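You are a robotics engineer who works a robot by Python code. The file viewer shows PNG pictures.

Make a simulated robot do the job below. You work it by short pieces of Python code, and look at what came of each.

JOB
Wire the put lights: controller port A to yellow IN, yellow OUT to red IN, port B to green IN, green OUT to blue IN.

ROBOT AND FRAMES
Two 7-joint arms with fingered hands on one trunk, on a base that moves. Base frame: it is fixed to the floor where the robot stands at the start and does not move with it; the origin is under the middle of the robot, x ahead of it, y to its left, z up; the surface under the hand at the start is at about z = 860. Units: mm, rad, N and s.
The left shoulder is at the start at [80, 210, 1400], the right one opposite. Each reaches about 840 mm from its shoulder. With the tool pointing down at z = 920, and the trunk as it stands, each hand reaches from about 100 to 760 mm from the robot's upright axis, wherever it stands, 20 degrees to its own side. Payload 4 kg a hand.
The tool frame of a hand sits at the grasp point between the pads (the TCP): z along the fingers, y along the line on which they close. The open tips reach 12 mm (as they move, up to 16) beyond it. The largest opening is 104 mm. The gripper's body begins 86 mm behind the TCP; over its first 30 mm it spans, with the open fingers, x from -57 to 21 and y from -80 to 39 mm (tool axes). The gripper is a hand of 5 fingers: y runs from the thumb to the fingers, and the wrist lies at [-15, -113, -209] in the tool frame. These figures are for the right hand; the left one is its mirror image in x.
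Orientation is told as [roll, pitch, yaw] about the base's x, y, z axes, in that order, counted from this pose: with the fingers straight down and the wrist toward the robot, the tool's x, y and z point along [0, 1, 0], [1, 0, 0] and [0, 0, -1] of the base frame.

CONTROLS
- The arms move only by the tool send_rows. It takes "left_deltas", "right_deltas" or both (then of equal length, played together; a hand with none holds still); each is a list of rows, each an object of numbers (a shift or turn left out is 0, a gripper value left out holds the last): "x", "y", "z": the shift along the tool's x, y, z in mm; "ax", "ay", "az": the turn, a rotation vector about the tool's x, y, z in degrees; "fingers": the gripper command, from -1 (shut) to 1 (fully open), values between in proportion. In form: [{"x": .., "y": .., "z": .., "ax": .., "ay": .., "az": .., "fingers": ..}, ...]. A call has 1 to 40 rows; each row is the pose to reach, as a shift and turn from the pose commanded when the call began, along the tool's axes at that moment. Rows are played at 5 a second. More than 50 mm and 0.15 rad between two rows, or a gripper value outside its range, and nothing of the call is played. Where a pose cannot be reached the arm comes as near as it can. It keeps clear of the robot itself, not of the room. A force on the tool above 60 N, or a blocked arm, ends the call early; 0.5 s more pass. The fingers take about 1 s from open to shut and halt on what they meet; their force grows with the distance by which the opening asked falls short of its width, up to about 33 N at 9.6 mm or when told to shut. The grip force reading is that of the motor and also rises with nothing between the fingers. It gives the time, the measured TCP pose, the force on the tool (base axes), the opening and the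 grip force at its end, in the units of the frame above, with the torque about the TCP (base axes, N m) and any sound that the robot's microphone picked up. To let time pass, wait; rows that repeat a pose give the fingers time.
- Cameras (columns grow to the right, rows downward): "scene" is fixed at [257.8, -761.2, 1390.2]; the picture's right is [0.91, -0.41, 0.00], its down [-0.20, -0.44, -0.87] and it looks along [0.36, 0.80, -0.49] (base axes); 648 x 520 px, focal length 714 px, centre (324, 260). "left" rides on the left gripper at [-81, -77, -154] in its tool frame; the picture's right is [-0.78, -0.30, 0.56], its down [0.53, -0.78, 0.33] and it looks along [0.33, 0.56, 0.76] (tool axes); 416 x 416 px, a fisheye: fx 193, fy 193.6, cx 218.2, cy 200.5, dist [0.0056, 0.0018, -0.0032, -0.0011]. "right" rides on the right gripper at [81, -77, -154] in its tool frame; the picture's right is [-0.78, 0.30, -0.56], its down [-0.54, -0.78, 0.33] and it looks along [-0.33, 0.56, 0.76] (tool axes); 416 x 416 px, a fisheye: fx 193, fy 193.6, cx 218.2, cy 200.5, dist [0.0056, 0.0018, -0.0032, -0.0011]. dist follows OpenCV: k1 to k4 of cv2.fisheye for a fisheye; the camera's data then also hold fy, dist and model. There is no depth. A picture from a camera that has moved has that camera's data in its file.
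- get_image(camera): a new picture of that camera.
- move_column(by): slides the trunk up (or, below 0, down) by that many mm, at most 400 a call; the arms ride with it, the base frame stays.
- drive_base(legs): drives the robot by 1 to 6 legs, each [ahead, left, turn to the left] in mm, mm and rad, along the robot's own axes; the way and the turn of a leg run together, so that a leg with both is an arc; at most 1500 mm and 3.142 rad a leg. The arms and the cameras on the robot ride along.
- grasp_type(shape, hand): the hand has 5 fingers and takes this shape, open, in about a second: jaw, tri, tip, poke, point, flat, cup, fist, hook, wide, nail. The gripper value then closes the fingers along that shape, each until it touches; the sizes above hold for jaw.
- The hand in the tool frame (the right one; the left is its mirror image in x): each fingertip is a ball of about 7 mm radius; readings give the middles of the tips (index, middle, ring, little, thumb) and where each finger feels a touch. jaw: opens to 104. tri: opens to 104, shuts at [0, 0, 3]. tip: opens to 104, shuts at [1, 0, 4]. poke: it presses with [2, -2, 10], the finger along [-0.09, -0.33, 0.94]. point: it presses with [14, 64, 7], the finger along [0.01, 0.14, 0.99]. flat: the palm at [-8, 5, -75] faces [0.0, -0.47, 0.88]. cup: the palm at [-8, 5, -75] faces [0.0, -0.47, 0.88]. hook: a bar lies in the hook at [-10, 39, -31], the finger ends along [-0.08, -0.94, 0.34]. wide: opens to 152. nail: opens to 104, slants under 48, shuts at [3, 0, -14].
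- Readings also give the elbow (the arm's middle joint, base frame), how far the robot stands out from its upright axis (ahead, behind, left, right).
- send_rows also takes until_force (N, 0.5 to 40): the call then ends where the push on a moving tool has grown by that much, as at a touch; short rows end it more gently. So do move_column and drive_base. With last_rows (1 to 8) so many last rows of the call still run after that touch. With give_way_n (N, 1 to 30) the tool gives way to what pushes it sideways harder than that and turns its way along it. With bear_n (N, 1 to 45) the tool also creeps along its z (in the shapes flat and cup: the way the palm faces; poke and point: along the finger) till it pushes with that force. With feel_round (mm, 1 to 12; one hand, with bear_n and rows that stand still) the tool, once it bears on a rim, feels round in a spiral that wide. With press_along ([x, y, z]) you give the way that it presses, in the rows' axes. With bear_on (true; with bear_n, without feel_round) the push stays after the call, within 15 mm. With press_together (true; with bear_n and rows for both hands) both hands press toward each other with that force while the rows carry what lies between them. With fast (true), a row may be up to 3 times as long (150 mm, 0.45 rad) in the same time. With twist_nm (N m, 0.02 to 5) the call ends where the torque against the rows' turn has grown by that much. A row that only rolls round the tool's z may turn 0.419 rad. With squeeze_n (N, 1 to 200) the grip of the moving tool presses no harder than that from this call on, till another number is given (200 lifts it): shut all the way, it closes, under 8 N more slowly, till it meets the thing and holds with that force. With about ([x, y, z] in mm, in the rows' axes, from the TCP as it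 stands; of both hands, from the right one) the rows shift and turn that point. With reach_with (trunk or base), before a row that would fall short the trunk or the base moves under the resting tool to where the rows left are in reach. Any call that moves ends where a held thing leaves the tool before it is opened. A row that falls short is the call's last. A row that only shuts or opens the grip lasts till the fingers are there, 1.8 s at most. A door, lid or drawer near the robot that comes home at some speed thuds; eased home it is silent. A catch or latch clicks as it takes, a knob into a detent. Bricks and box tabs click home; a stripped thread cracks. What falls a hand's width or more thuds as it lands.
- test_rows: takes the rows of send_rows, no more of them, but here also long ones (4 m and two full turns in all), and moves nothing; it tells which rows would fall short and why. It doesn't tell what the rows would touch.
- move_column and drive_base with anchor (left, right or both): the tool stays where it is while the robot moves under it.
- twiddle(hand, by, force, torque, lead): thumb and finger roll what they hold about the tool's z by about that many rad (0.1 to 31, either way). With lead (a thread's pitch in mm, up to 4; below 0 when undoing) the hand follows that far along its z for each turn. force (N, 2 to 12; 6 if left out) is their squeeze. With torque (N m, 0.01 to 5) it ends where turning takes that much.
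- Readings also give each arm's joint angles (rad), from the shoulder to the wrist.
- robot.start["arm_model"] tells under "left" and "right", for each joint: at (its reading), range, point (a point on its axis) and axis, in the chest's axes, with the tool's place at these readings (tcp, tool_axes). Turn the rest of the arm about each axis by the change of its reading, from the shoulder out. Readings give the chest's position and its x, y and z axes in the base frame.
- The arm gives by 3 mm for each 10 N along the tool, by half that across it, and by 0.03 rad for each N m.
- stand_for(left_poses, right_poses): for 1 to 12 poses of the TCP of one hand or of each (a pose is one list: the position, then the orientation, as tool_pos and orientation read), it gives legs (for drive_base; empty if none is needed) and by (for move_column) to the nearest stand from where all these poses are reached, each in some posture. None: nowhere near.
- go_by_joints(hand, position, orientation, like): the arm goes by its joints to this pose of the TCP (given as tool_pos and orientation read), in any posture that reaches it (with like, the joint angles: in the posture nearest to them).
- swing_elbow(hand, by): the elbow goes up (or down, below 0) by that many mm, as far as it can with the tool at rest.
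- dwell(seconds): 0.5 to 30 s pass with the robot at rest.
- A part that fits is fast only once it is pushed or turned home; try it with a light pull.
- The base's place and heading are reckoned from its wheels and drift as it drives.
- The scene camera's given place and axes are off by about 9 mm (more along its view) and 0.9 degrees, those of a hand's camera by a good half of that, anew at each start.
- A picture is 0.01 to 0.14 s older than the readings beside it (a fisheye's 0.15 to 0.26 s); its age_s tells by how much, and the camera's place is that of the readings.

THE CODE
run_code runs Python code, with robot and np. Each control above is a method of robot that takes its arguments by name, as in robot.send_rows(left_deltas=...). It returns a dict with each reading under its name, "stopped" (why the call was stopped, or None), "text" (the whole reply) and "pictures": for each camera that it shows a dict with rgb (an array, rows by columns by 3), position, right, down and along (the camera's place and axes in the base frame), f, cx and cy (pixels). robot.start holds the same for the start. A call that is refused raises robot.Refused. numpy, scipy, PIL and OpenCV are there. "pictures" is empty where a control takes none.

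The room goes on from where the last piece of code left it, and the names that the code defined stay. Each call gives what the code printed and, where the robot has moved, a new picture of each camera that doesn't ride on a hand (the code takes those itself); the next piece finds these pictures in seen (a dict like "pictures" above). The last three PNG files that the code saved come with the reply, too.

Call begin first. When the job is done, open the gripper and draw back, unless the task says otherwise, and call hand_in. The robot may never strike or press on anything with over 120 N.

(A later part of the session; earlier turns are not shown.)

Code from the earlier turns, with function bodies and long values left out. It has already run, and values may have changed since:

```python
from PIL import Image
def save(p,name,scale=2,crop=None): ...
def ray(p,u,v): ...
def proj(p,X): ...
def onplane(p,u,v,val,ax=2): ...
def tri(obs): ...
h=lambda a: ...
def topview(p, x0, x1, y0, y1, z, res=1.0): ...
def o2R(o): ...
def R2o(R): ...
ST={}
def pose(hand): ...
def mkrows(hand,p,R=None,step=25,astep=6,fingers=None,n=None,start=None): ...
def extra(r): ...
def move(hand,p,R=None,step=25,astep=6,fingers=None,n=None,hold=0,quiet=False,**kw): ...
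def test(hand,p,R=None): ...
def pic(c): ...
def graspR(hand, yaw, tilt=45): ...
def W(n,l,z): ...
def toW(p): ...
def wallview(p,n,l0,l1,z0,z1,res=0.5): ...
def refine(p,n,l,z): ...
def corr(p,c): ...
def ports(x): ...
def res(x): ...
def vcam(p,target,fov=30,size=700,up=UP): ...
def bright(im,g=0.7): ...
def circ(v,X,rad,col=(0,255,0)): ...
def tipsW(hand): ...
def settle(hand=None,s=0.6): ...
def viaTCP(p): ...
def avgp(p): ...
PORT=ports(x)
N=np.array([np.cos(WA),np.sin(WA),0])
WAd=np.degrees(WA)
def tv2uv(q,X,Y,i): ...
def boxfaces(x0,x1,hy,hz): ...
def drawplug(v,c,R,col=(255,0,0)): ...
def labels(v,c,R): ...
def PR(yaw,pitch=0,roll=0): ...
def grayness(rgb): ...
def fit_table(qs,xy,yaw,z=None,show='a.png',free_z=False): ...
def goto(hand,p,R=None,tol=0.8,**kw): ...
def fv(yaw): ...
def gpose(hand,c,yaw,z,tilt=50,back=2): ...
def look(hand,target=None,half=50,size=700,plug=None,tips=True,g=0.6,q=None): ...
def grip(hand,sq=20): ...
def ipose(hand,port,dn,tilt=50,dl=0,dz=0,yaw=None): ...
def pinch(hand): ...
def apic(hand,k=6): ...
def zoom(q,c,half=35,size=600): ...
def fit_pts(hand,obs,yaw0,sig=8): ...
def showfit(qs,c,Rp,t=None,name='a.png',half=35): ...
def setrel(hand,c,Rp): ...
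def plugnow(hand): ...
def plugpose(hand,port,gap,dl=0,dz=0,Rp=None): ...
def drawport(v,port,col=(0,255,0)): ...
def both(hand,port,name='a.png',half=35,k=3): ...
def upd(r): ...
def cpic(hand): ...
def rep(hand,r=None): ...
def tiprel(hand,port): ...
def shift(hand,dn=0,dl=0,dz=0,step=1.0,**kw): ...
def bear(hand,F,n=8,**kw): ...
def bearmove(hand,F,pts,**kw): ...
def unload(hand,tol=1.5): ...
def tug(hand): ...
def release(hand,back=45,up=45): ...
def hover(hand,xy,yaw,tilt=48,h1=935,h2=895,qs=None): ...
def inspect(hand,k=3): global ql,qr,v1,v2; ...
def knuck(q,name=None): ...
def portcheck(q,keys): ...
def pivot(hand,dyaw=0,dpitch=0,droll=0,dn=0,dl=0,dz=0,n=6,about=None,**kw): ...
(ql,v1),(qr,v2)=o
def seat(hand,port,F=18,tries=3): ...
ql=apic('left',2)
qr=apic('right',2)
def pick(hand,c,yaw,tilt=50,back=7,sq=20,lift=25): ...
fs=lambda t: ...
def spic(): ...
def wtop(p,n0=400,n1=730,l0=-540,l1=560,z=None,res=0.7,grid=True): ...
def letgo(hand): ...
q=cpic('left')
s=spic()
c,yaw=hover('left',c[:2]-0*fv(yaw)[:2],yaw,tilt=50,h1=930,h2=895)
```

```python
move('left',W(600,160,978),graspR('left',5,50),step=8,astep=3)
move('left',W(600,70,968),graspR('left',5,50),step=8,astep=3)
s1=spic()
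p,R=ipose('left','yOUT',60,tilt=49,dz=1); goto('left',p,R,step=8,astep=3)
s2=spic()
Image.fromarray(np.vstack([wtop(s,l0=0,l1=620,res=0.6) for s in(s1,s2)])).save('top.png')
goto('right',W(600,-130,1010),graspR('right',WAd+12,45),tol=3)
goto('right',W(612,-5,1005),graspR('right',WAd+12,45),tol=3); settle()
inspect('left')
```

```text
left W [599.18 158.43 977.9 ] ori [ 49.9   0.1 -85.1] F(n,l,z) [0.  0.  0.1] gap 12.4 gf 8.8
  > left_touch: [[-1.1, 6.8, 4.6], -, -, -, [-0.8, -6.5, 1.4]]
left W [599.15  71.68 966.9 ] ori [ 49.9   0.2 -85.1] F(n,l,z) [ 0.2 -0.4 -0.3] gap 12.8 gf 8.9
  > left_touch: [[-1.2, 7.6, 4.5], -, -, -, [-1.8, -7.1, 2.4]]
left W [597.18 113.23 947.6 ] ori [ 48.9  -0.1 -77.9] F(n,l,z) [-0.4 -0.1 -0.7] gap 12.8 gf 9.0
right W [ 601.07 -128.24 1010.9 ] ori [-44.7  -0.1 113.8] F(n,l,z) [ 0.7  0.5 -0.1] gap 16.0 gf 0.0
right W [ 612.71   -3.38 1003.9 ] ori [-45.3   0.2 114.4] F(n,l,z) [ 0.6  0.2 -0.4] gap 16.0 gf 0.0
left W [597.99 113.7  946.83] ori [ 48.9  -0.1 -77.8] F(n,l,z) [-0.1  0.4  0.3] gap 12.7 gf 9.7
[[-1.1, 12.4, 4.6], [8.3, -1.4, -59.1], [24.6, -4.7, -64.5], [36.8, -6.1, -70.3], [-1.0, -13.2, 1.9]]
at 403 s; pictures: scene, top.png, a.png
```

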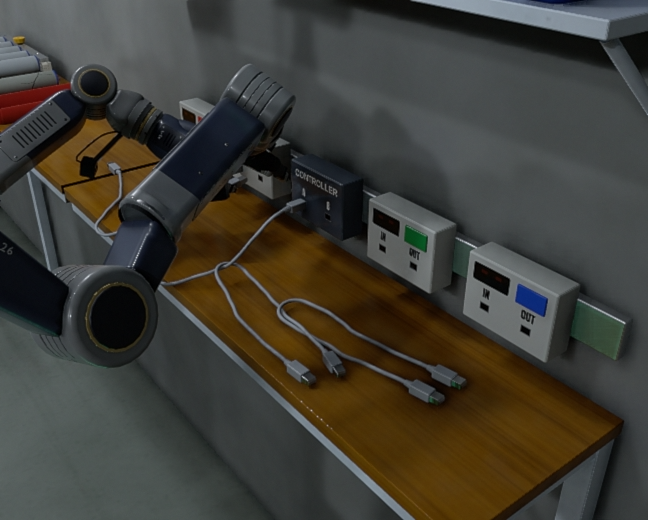

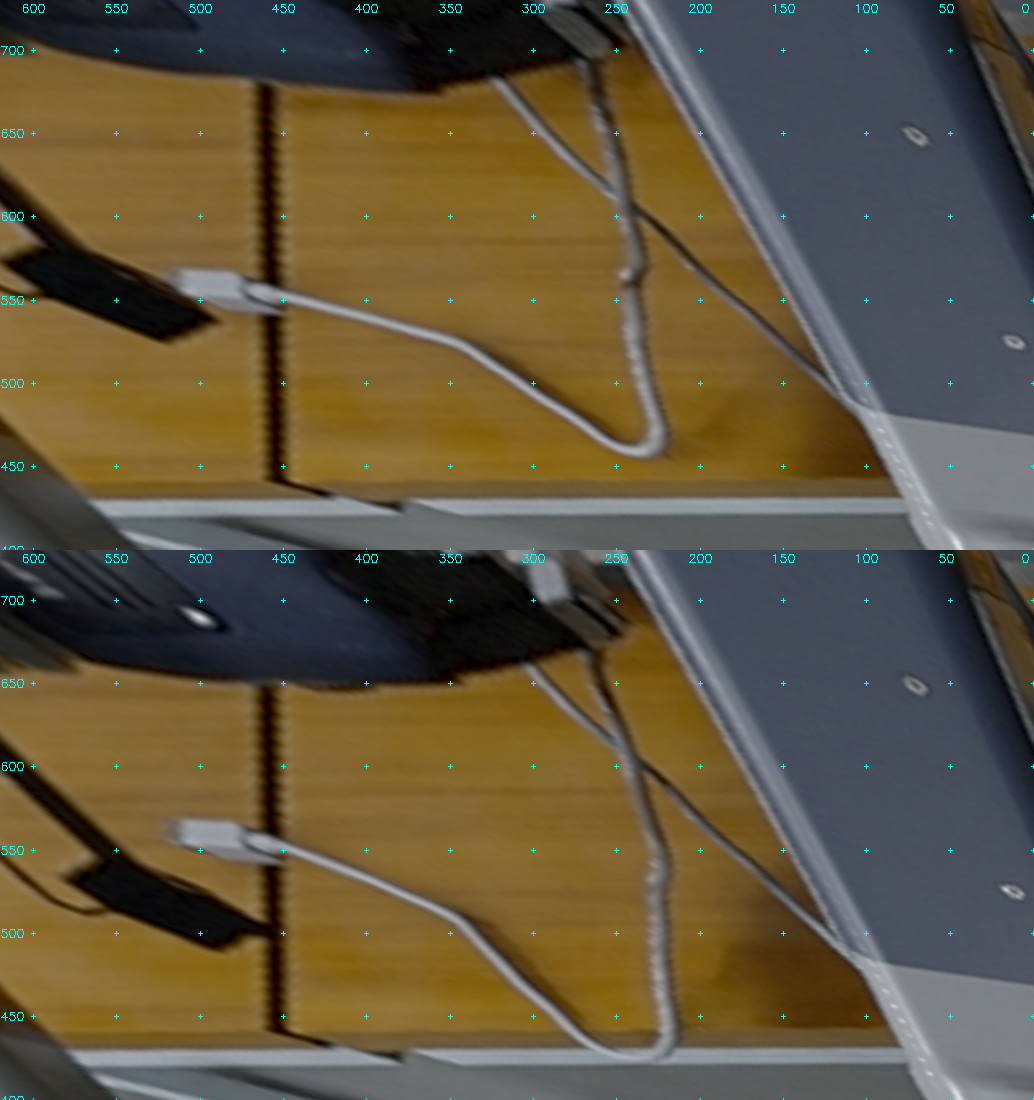

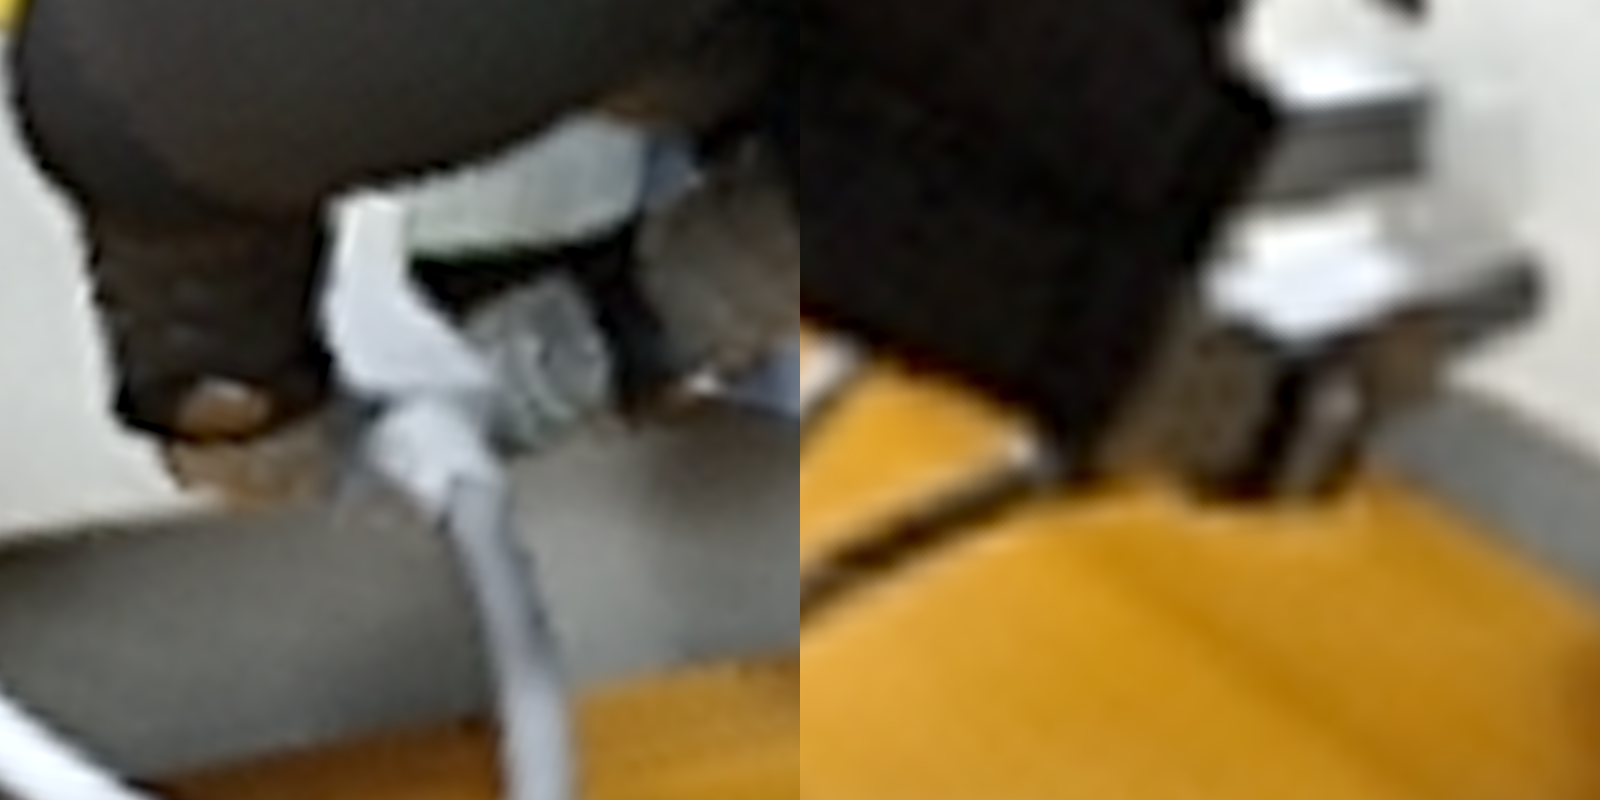

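```python
c,Rp,t=fit_pts('left',[(v1,'rtl',(352,395)),(v1,'rtr',(505,388)),(v1,'rbl',(338,530)),(v1,'boot',(472,505)),(v1,'ftr',(412,280)),(v2,'ftl',(540,228)),(v2,'ftr',(622,290)),(v2,'ttr',(738,255)),(v2,'tbr',(742,322))],WAd)
showfit([ql,qr],c,Rp,t); setrel('left',c,Rp); print(tiprel('left','yOUT'))
portcheck(qr,['yOUT','B']); portcheck(ql,['rOUT'])
```

```text
c [605.29 113.73 943.65] ypr [ 5.96 11.45  2.84] pinch in plug [-5.39 -0.17  1.36] shifts [-0.02  0.14 -0.31  0.66  0.17  2.4 ] cost 4.178008545283725
res [ 3.  0.  5.  1.  2. -6. -4.  6. -6. -6.  5.  1. -2. -5. -5.  2.  0.  6.]
[-31.93  -2.27   5.16]
yOUT seen - model: dl 1.2 dz -0.6
B seen - model: dl 1.2 dz -0.1
rOUT seen - model: dl 1.1 dz -0.7
at 403 s; pictures: a.png
```

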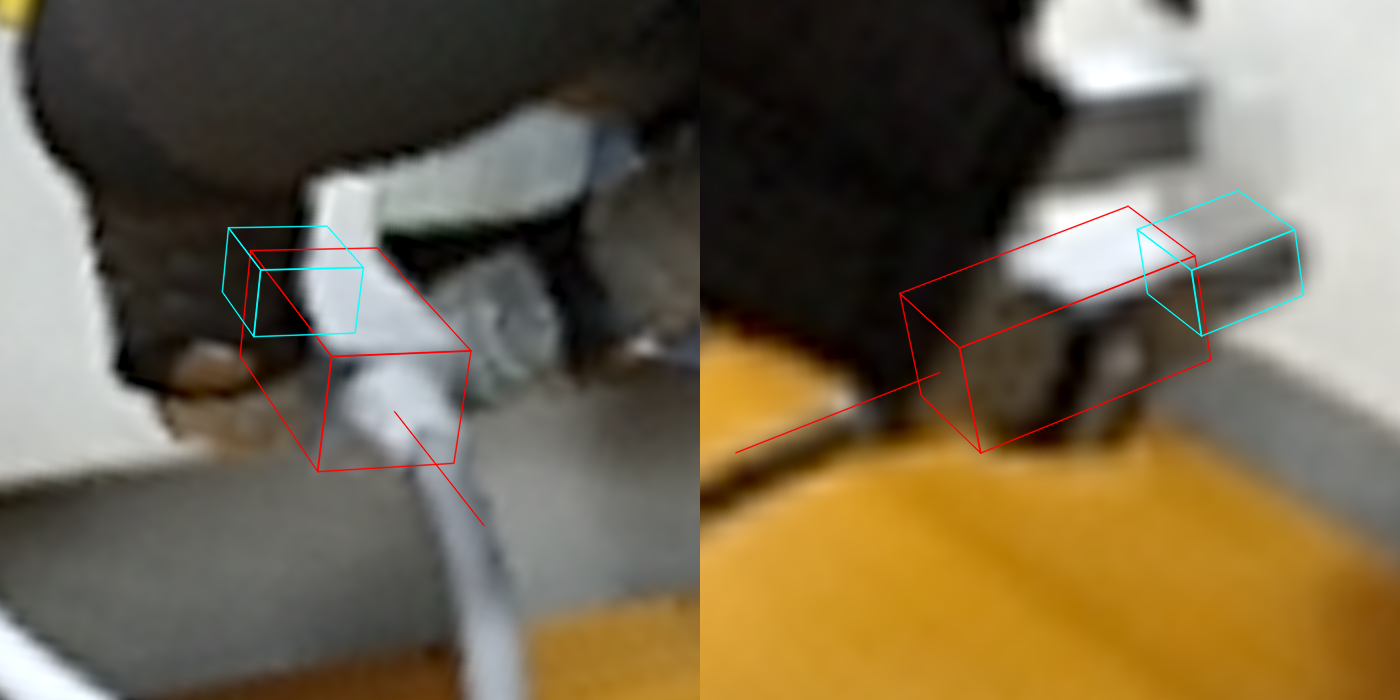

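```python
setrel('left',c+W(0,0,0.6),PR(6,13,2.5))
r=upd(robot.send_rows(left_deltas=[{'fingers':-1}]*2,squeeze_n=200))
goto('left',*plugpose('left','yOUT',11,dl=1,dz=-0.7,Rp=PR(WAd-1,0,0)),step=4,astep=2); settle()
inspect('left')
```

```text
left W [619.06 113.62 947.4 ] ori [ 35.9  -1.4 -72.9] F(n,l,z) [-0.1 -0.1  0. ] gap 11.4 gf 14.1
left W [618.97 114.03 947.35] ori [ 35.9  -1.2 -73. ] F(n,l,z) [ 0.6  0.4 -0.5] gap 11.4 gf 14.2
[[-0.4, 12.8, 3.6], [8.3, -1.4, -59.1], [24.6, -4.7, -64.5], [36.8, -6.1, -70.3], [-1.8, -10.2, 1.4]]
at 406 s; pictures: scene, a.png
```

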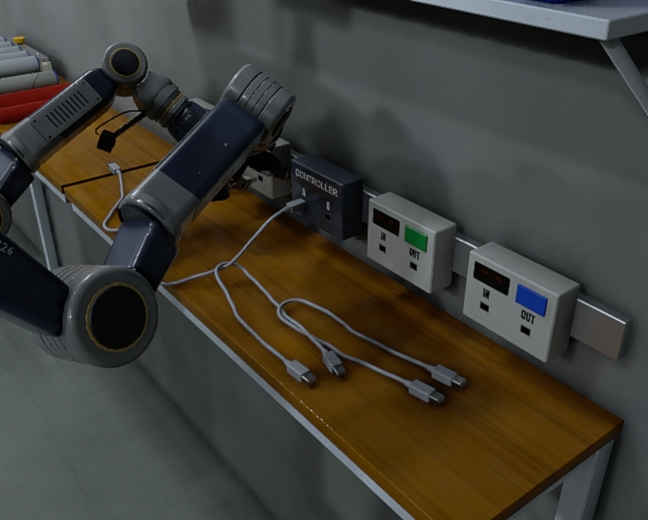

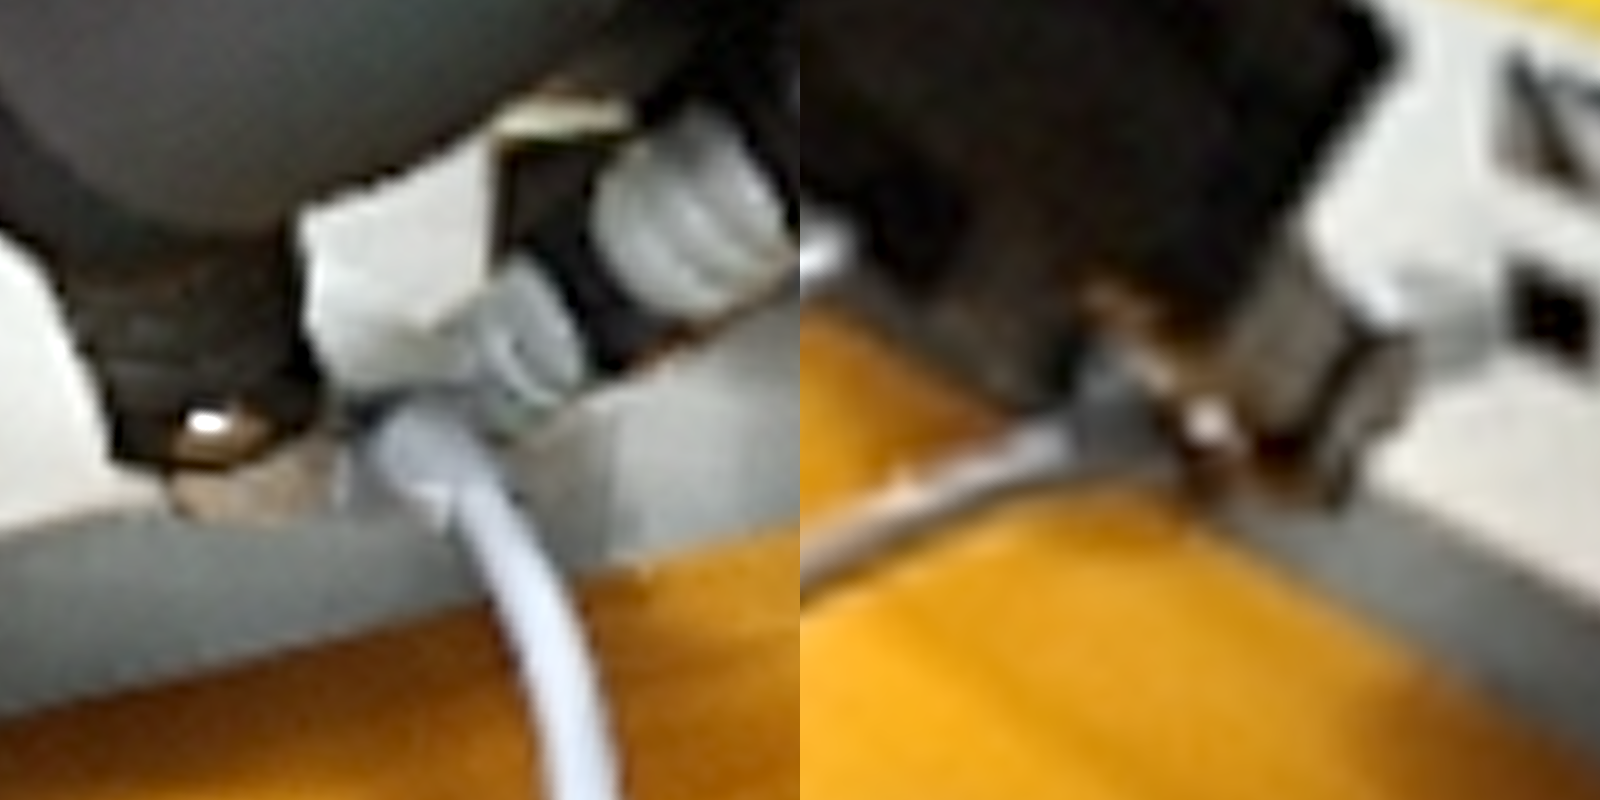

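```python
c0,Rp0=plugnow('left'); print('predicted',tiprel('left','yOUT'))
c,Rp,t=fit_pts('left',[(v1,'rtl',(340,400)),(v1,'rtr',(490,378)),(v1,'rbl',(338,524)),(v1,'boot',(462,498)),(v2,'ttl',(622,262)),(v2,'ttr',(695,298)),(v2,'tbr',(697,362)),(v2,'boot',(245,445))],WAd)
showfit([ql,qr],c,Rp,t); setrel('left',c,Rp); print(tiprel('left','yOUT'))
portcheck(qr,['yOUT','B']); portcheck(ql,['rOUT'])
```

```text
predicted [-11.1    0.64  -0.17]
c [626.94 114.29 943.28] ypr [15.33  1.47  2.52] pinch in plug [-7.31 -1.09  1.67] shifts [ 0.03  0.57 -0.22 -0.22  0.89  0.87] cost 4.190870347468012
res [ 2. -1. -2. -5. -1.  2.  8.  2. -0. -3.  6. -2.  1.  5. -4.  2.]
[-9.69  2.32  0.47]
yOUT seen - model: dl 2.2 dz -1.0
B seen - model: dl 1.1 dz 0.0
rOUT seen - model: dl 1.1 dz -0.3
at 406 s; pictures: a.png
```

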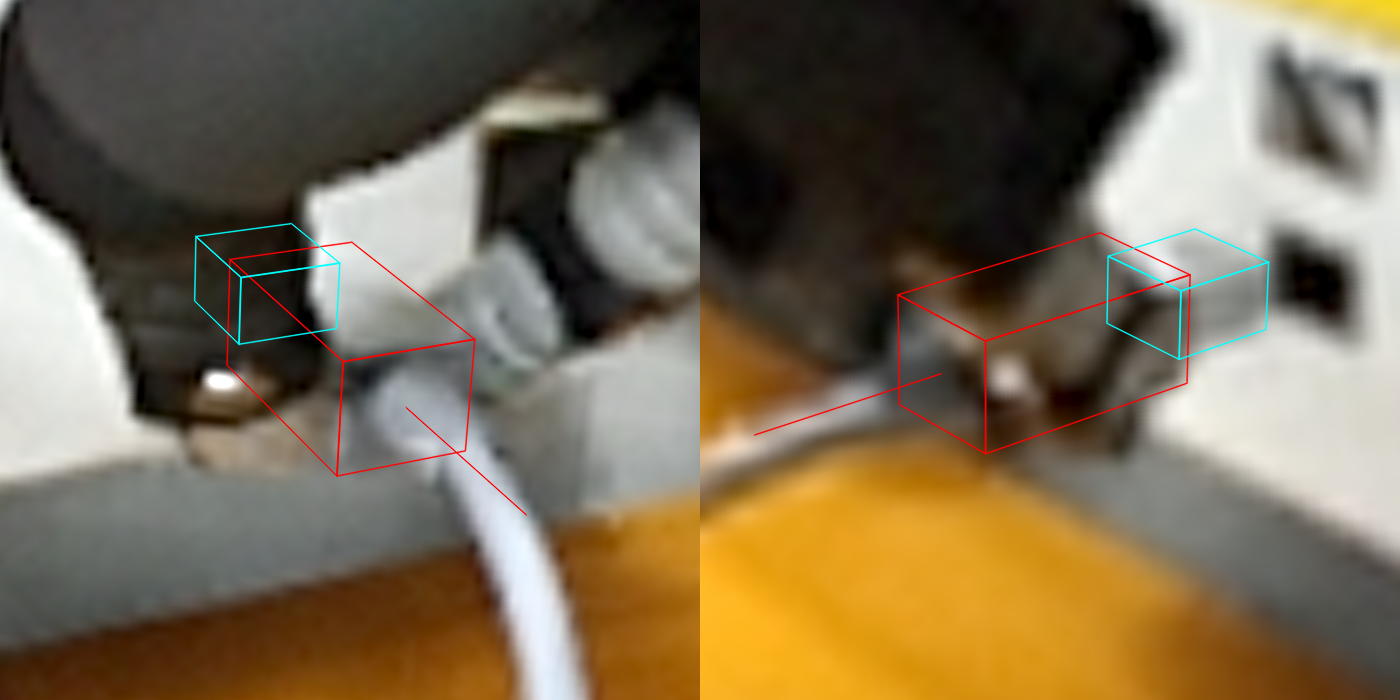

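```python
pivot('left',dyaw=-2,droll=-1,dn=4,dl=-0.9,dz=-1.8,n=4,hold=1)
qa=apic('right',2); va=zoom(qa,PORT['yOUT']-12*N,30,600); print(tiprel('left','yOUT'),ST['left_fingertips'][0],ST['left_fingertips'][4])
r=shift('left',dn=14,step=0.9,until_force=3); print(tiprel('left','yOUT'),ST['left_fingertips'][0],ST['left_fingertips'][4])
qb=apic('right',2); vb=zoom(qb,PORT['yOUT']-12*N,30,600); vc=zoom(apic('left',2),PORT['yOUT']-22*N,30,600)
Image.fromarray(np.hstack([va['rgb'],vb['rgb'],vc['rgb']])).save('a.png')
```

```text
left W [621.66 114.28 946.8 ] ori [ 35.6  -2.3 -74.7] F(n,l,z) [-0.3 -0.3 -0.8] gap 11.0 gf 15.0
  > left_touch: [[-1.8, 8.5, 3.7], -, -, -, [-1.5, -5.8, 2.6]]
[-6.98  1.53 -0.23] [-3.1, 12.6, 4.1] [0.1, -11.2, 1.8]
left W [627.02 113.53 947.  ] ori [ 35.6  -2.3 -74.8] F(n,l,z) [-0.1  0.1  0.2] gap 10.2 gf 23.2
  > left_touch: [[-0.7, 7.7, 3.6], -, -, -, [-3.3, -5.6, 3.0]]
  > stopped in row 10 (left hand): the force on the tool changed by as much as was asked; the commanded pose now lies on the row's line, as far along as the tool got
[-1.62  0.71 -0.03] [-1.7, 11.6, 4.1] [-4.3, -11.2, 2.3]
at 410 s; pictures: scene, a.png
```

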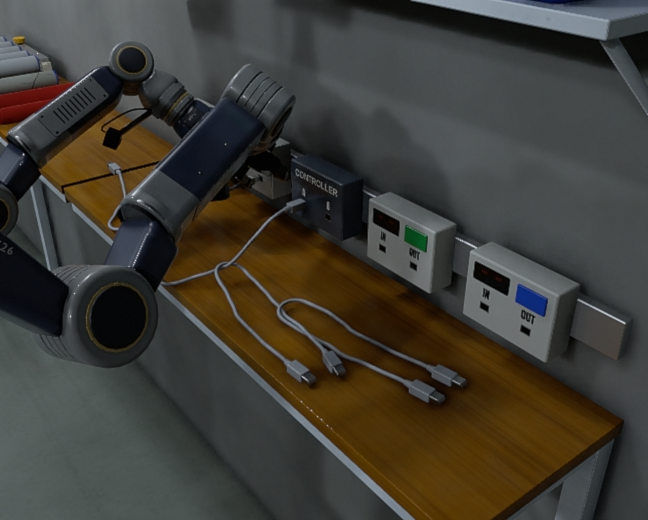

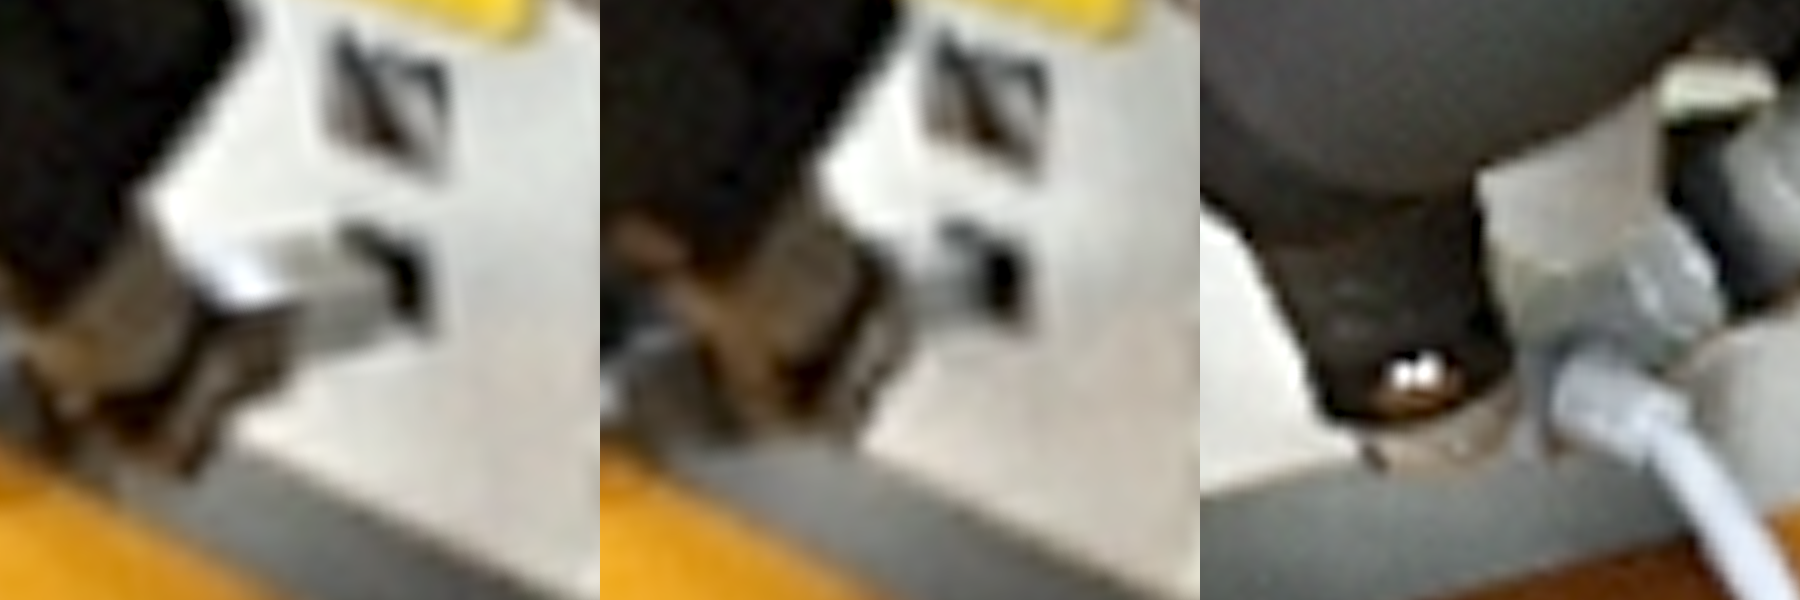

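```python
shift('left',dn=-3,hold=1,quiet=True,squeeze_n=20)
for i in range(6):
    settle(s=0.5); print(ST['t'],ST['left_fingertips'][0],ST['left_fingertips'][4],ST['left_touch'][0],ST['left_touch'][4],ST['left_finger_force'],ST['left_finger_gap'])
inspect('left')
```

```text
412.7 [-1.7, 11.6, 4.1] [-3.0, -12.4, 1.4] [-0.6, 8.6, 4.5] [-2.3, -8.0, 2.9] 9.5 12.5
413.2 [-1.7, 11.6, 4.1] [-3.0, -12.4, 1.4] [-1.9, 7.6, 4.0] [-2.9, -6.9, 2.5] 8.6 12.5
413.7 [-1.7, 11.6, 4.1] [-3.0, -12.4, 1.4] [-0.7, 8.3, 4.0] [-1.8, -7.5, 1.8] 8.8 12.5
414.2 [-1.7, 11.6, 4.1] [-3.0, -12.4, 1.4] [-1.1, 8.0, 4.4] [-1.8, -7.1, 2.2] 8.7 12.5
414.7 [-1.7, 11.6, 4.1] [-0.5, -12.5, 1.5] [-0.6, 8.5, 4.3] [-2.1, -6.8, 2.8] 9.3 12.5
415.2 [-1.7, 11.6, 4.1] [-0.5, -12.5, 1.5] [-1.2, 8.0, 4.2] [-1.3, -7.0, 2.2] 9.0 12.5
left W [626.56 114.14 946.71] ori [ 35.7  -2.2 -74.7] F(n,l,z) [ 0.  -0.4  0.6] gap 12.5 gf 9.0
[[-1.7, 11.6, 4.1], [8.3, -1.4, -59.1], [24.6, -4.7, -64.5], [36.8, -6.1, -70.3], [-0.5, -12.5, 1.5]]
at 415 s; pictures: scene, a.png
```

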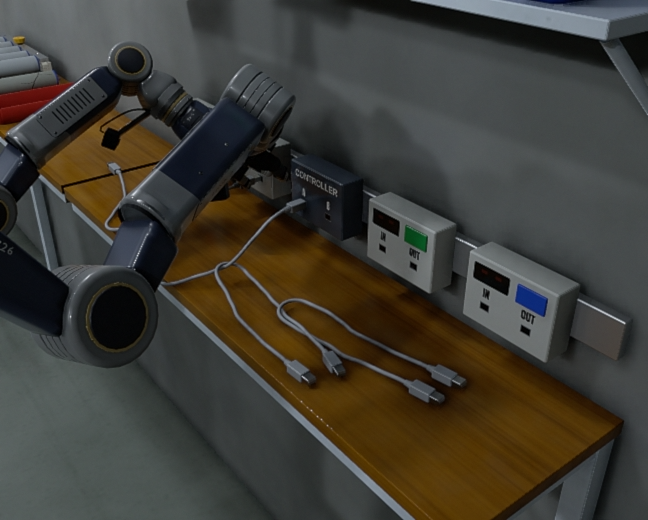

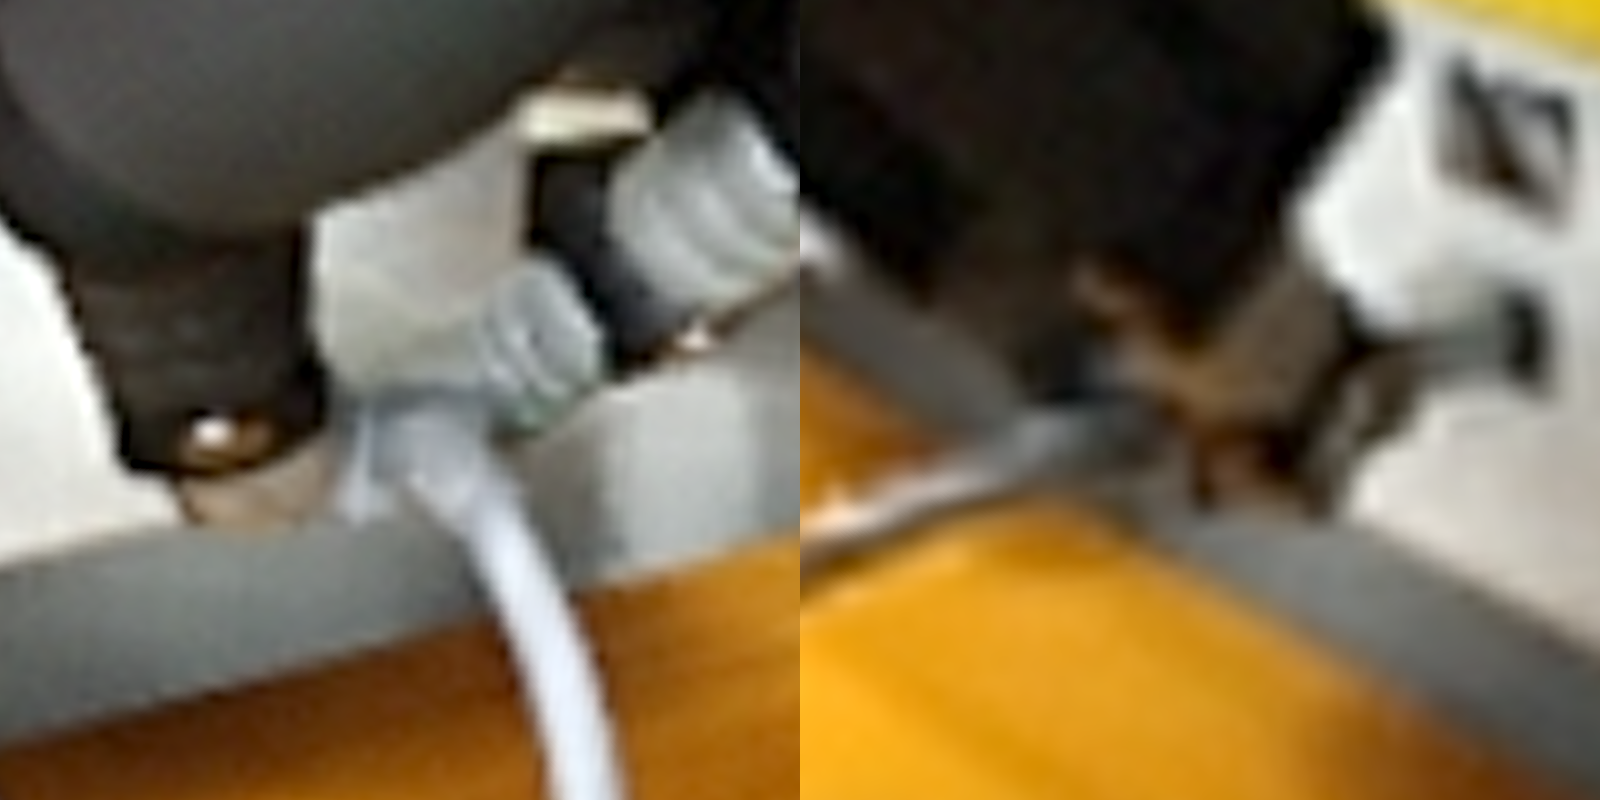

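```python
c,Rp,t=fit_pts('left',[(v1,'rtl',(360,402)),(v1,'rtr',(497,380)),(v1,'rbl',(355,526)),(v1,'boot',(485,503)),(v2,'ttl',(640,257)),(v2,'ttr',(703,303)),(v2,'tbr',(706,370)),(v2,'boot',(235,455))],WAd)
showfit([ql,qr],c,Rp,t); setrel('left',c,Rp); print(tiprel('left','yOUT'))
portcheck(qr,['B']); portcheck(ql,['rOUT'])
```

```text
c [633.2  114.83 942.81] ypr [11.7   2.9   2.67] pinch in plug [-5.86 -0.31  1.28] shifts [ 0.05  0.25 -0.16  0.11  0.33  0.71] cost 2.7881412934112584
res [-1. -2. 11. -3. -3.  0.  0.  3. -7.  4.  6. -4.  1.  1. -1.  1.]
[-3.41  1.28  0.63]
B seen - model: dl 1.2 dz -0.0
rOUT seen - model: dl 0.5 dz -0.2
at 415 s; pictures: a.png
```

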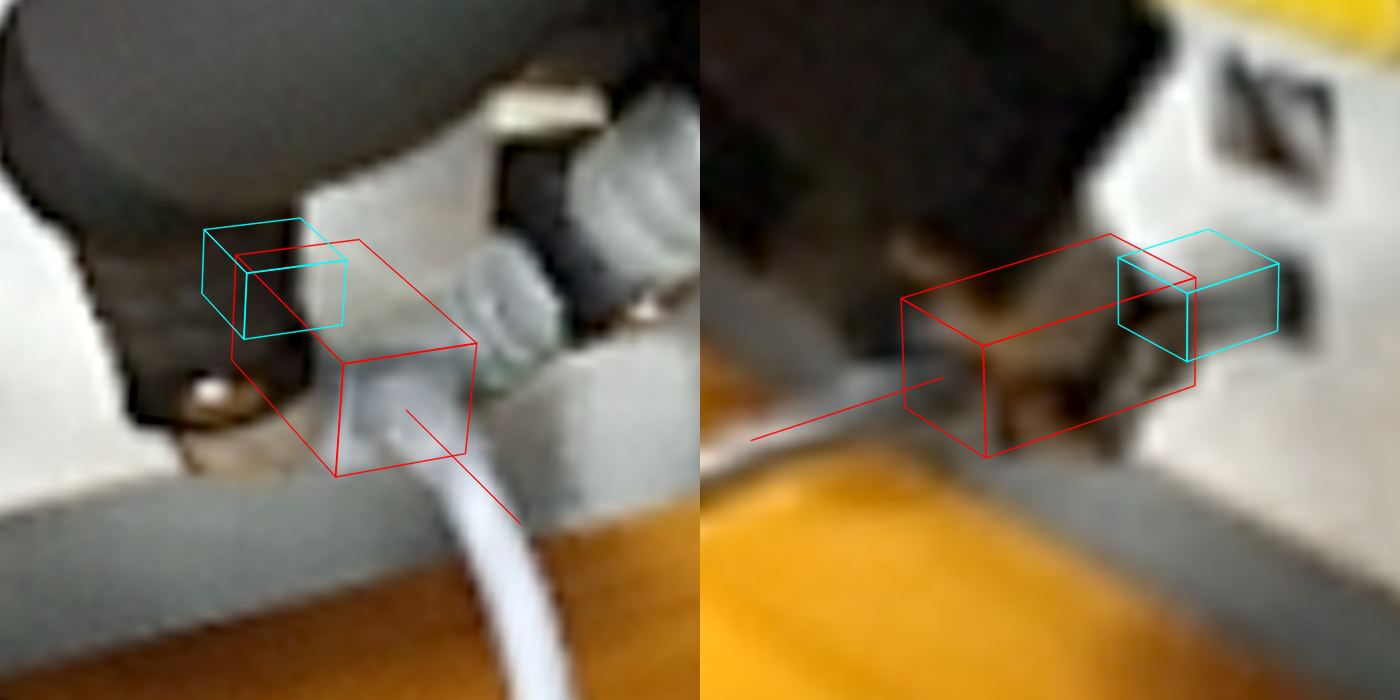

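```python
def feed(hand,port,dn=10,F=4,step=0.9,obs=None,dz=0,dl=0):
    obs=obs or ('right' if hand=='left' else 'left')
    qa=apic(obs,2); va=zoom(qa,PORT[port]-12*N,30,600); print(tiprel(hand,port),ST[hand+'_fingertips'][0],ST[hand+'_fingertips'][4])
    r=shift(hand,dn=dn,dz=dz,dl=dl,step=step,until_force=F); print(tiprel(hand,port),ST[hand+'_fingertips'][0],ST[hand+'_fingertips'][4])
    qb=apic(obs,2); vb=zoom(qb,PORT[port]-12*N,30,600); vc=zoom(apic(hand,2),PORT[port]-22*N,30,600)
    Image.fromarray(np.hstack([va['rgb'],vb['rgb'],vc['rgb']])).save('a.png')
shift('left',dl=-0.7,dz=-1.6,n=1,hold=1)
feed('left','yOUT')
```

```text
left W [625.59 112.1  945.6 ] ori [ 35.6  -2.2 -74.8] F(n,l,z) [-0.5 -0.3 -1. ] gap 12.5 gf 8.7
  > left_touch: [[-1.6, 7.3, 4.2], -, -, -, [-1.1, -6.5, 1.7]]
[-4.39 -0.8  -0.54] [-1.7, 11.6, 4.1] [-0.5, -12.5, 1.5]
left W [628.53 113.41 945.2 ] ori [ 35.8  -2.2 -74.8] F(n,l,z) [-0.2 -0.8  0.6] gap 11.6 gf 19.9
  > left_touch: [[-1.2, 7.2, 3.5], -, -, -, [-1.2, -6.9, 2.3]]
  > stopped in row 8 (left hand): the force on the tool changed by as much as was asked; the commanded pose now lies on the row's line, as far along as the tool got
[-1.43  0.51 -0.81] [-1.7, 11.6, 4.1] [-0.6, -10.8, 1.7]
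at 418 s; pictures: scene, a.png
```

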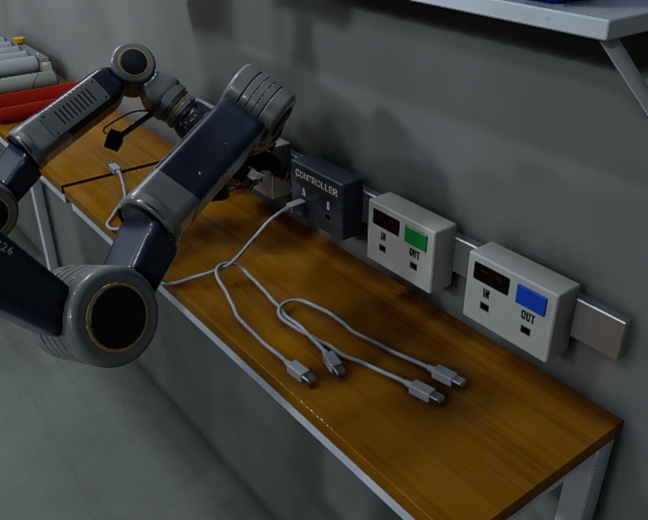

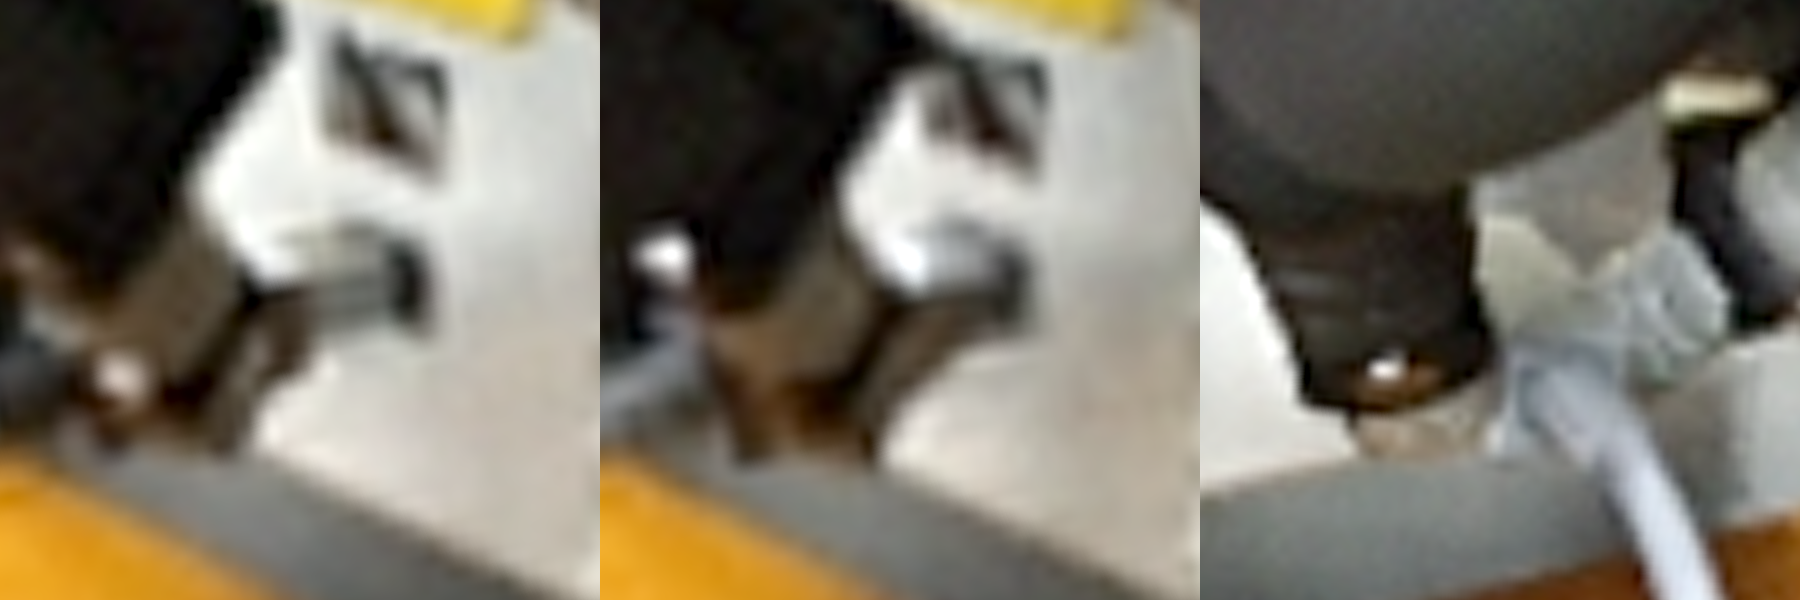

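```python
def peek(hand,port,obs=None):
    obs=obs or ('right' if hand=='left' else 'left')
    vb=zoom(apic(obs,2),PORT[port]-12*N,30,600); vc=zoom(apic(hand,2),PORT[port]-22*N,30,600)
    Image.fromarray(np.hstack([vb['rgb'],vc['rgb']])).save('a.png'); print(tiprel(hand,port),ST[hand+'_fingertips'][0],ST[hand+'_fingertips'][4])
r=bear('left',14,3,feel_round=2); peek('left','yOUT')
```

```text
left W [636.15 111.26 947.2 ] ori [ 33.6  -0.4 -75.6] F(n,l,z) [-4.2 -0.3 -0.3] gap 10.5 gf 19.8
  > left_touch: [[-0.8, 8.3, 4.4], -, -, -, [-0.8, -6.4, 2.4]]
  > the left tool went since the first touch: [5.5, -0.9, 1.1]
  > stopped in row 3 (left hand): it sank and bears again, or is held from two sides; the commanded pose is now the measured one
[ 5.51 -2.63 -0.82] [-1.7, 11.6, 4.1] [-1.4, -12.9, 2.2]
at 423 s; pictures: scene, a.png
```

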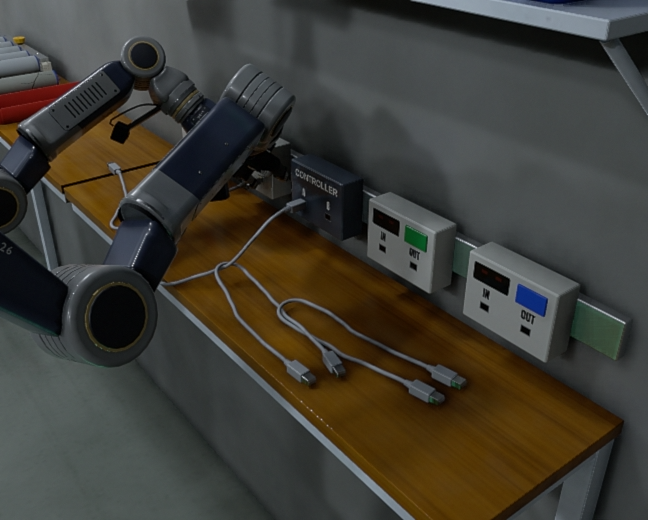

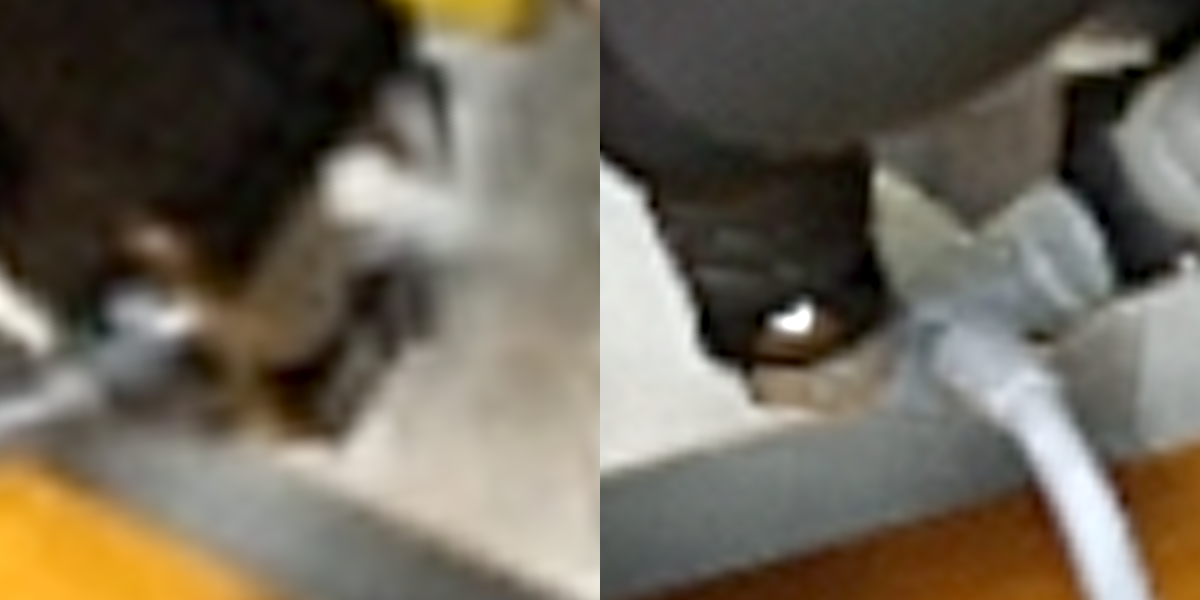

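```python
pivot('left',dpitch=9,about=pinch('left'),n=6,hold=1)
setrel('left',PORT['yOUT']-19*N,PR(WAd))
upd(robot.send_rows(left_deltas=[{'fingers':-1}],squeeze_n=200))
ok=seat('left','yOUT',tries=2); peek('left','yOUT')
```

```text
left W [633.55 110.59 945.5 ] ori [ 42.7  -0.9 -75.5] F(n,l,z) [-3.1  0.5 -1. ] gap 10.4 gf 20.3
  > left_touch: [[-1.7, 8.2, 3.8], -, -, -, [-1.3, -7.1, 1.9]]
left W [636.15 110.33 947.6 ] ori [ 42.3  -0.7 -75.9] F(n,l,z) [-18.    3.    2.1] gap 9.8 gf 33.1
  > left_touch: [[-1.1, 8.2, 3.8], -, -, -, [-3.3, -6.6, 2.1]]
[ 8.61 -0.53  1.83] [-1.7, 11.6, 4.1] [-3.0, -10.4, 1.7]
left W [636.45 110.27 947.7 ] ori [ 42.3  -0.7 -75.9] F(n,l,z) [-17.7   2.4   1.8] gap 9.8 gf 32.8
  > left_touch: [[-0.6, 7.2, 3.2], -, -, -, [-2.8, -7.7, 2.2]]
[ 8.9  -0.59  1.93] [-1.7, 11.6, 4.1] [-3.0, -10.4, 1.7]
[ 9.3  -0.3   1.25] [-1.7, 11.6, 4.1] [-3.0, -10.4, 1.7]
at 431 s; pictures: scene, a.png
```

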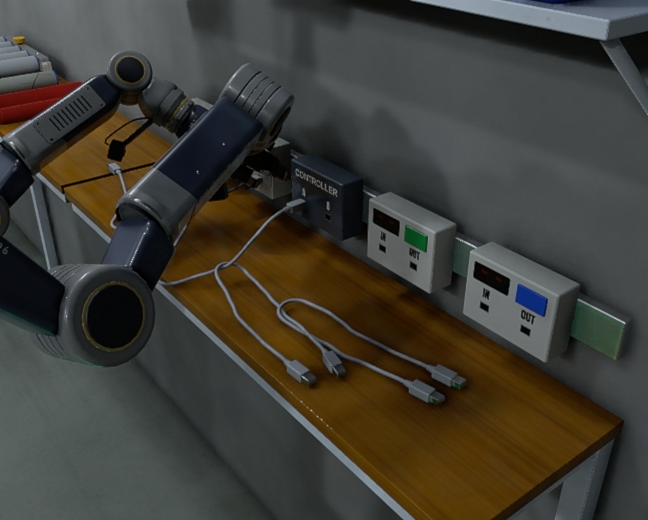

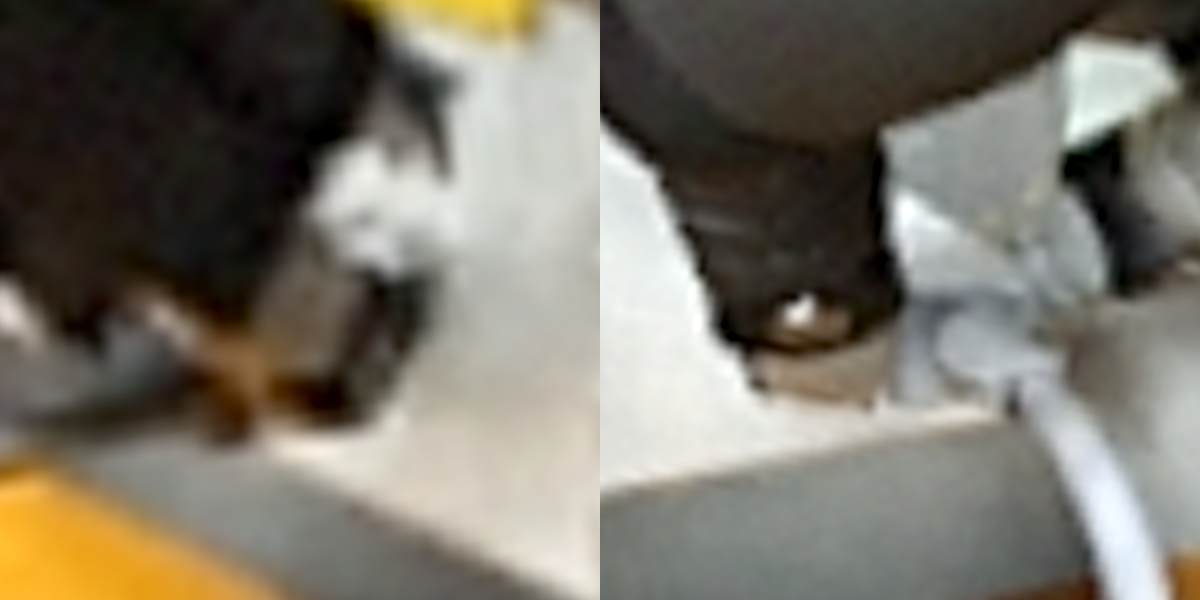

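```python
def seat(hand,port,F=18,tries=4):
    dl=dz=0
    if np.abs(toW(ST[hand+'_ft_force'])[0])>8:
        Fm=toW(ST[hand+'_ft_force']); dl,dz=np.clip(Fm[1:]*0.7,-2,2)
    for i in range(tries):
        r=bearmove(hand,F,[(dl*s,dz*s) for s in(.25,.5,.75,1,1,1,1,1)]); print(tiprel(hand,port),r[hand+'_fingertips'][0],r[hand+'_fingertips'][4])
        if 'heard' in r['text']: return True
        Fm=toW(r.get(hand+'_mean force',r[hand+'_ft_force'])); dl,dz=np.clip(Fm[1:]*0.7,-2,2)
    return False
ok=seat('left','yOUT',tries=3); peek('left','yOUT')
```

```text
left W [638.92 110.35 946.3 ] ori [ 42.2  -0.7 -76. ] F(n,l,z) [-16.1   0.3   0.4] gap 9.8 gf 32.4
  > left_touch: [[-1.2, 8.3, 4.3], -, -, -, [-3.0, -7.2, 1.5]]
[11.38 -0.58  0.5 ] [-1.7, 11.6, 4.1] [-3.0, -10.4, 1.7]
left W [639.23 110.38 946.3 ] ori [ 42.2  -0.7 -76. ] F(n,l,z) [-19.4   0.8   0. ] gap 9.8 gf 32.9
  > left_touch: [[-1.4, 8.0, 4.0], -, -, -, [-2.9, -6.5, 1.9]]
[11.69 -0.55  0.5 ] [-1.7, 11.6, 4.1] [-3.0, -10.4, 1.7]
left W [639.25 110.48 946.5 ] ori [ 42.1  -0.7 -76.1] F(n,l,z) [-15.9   0.3  -0.5] gap 9.8 gf 32.7
  > left_touch: [[-0.9, 7.7, 4.1], -, -, -, [-3.5, -6.5, 1.5]]
[11.71 -0.52  0.63] [-1.7, 11.6, 4.1] [-3.0, -10.4, 1.7]
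[10.47 -0.2   0.02] [-1.7, 11.6, 4.1] [-3.0, -10.4, 1.7]
at 437 s; pictures: scene, a.png
```

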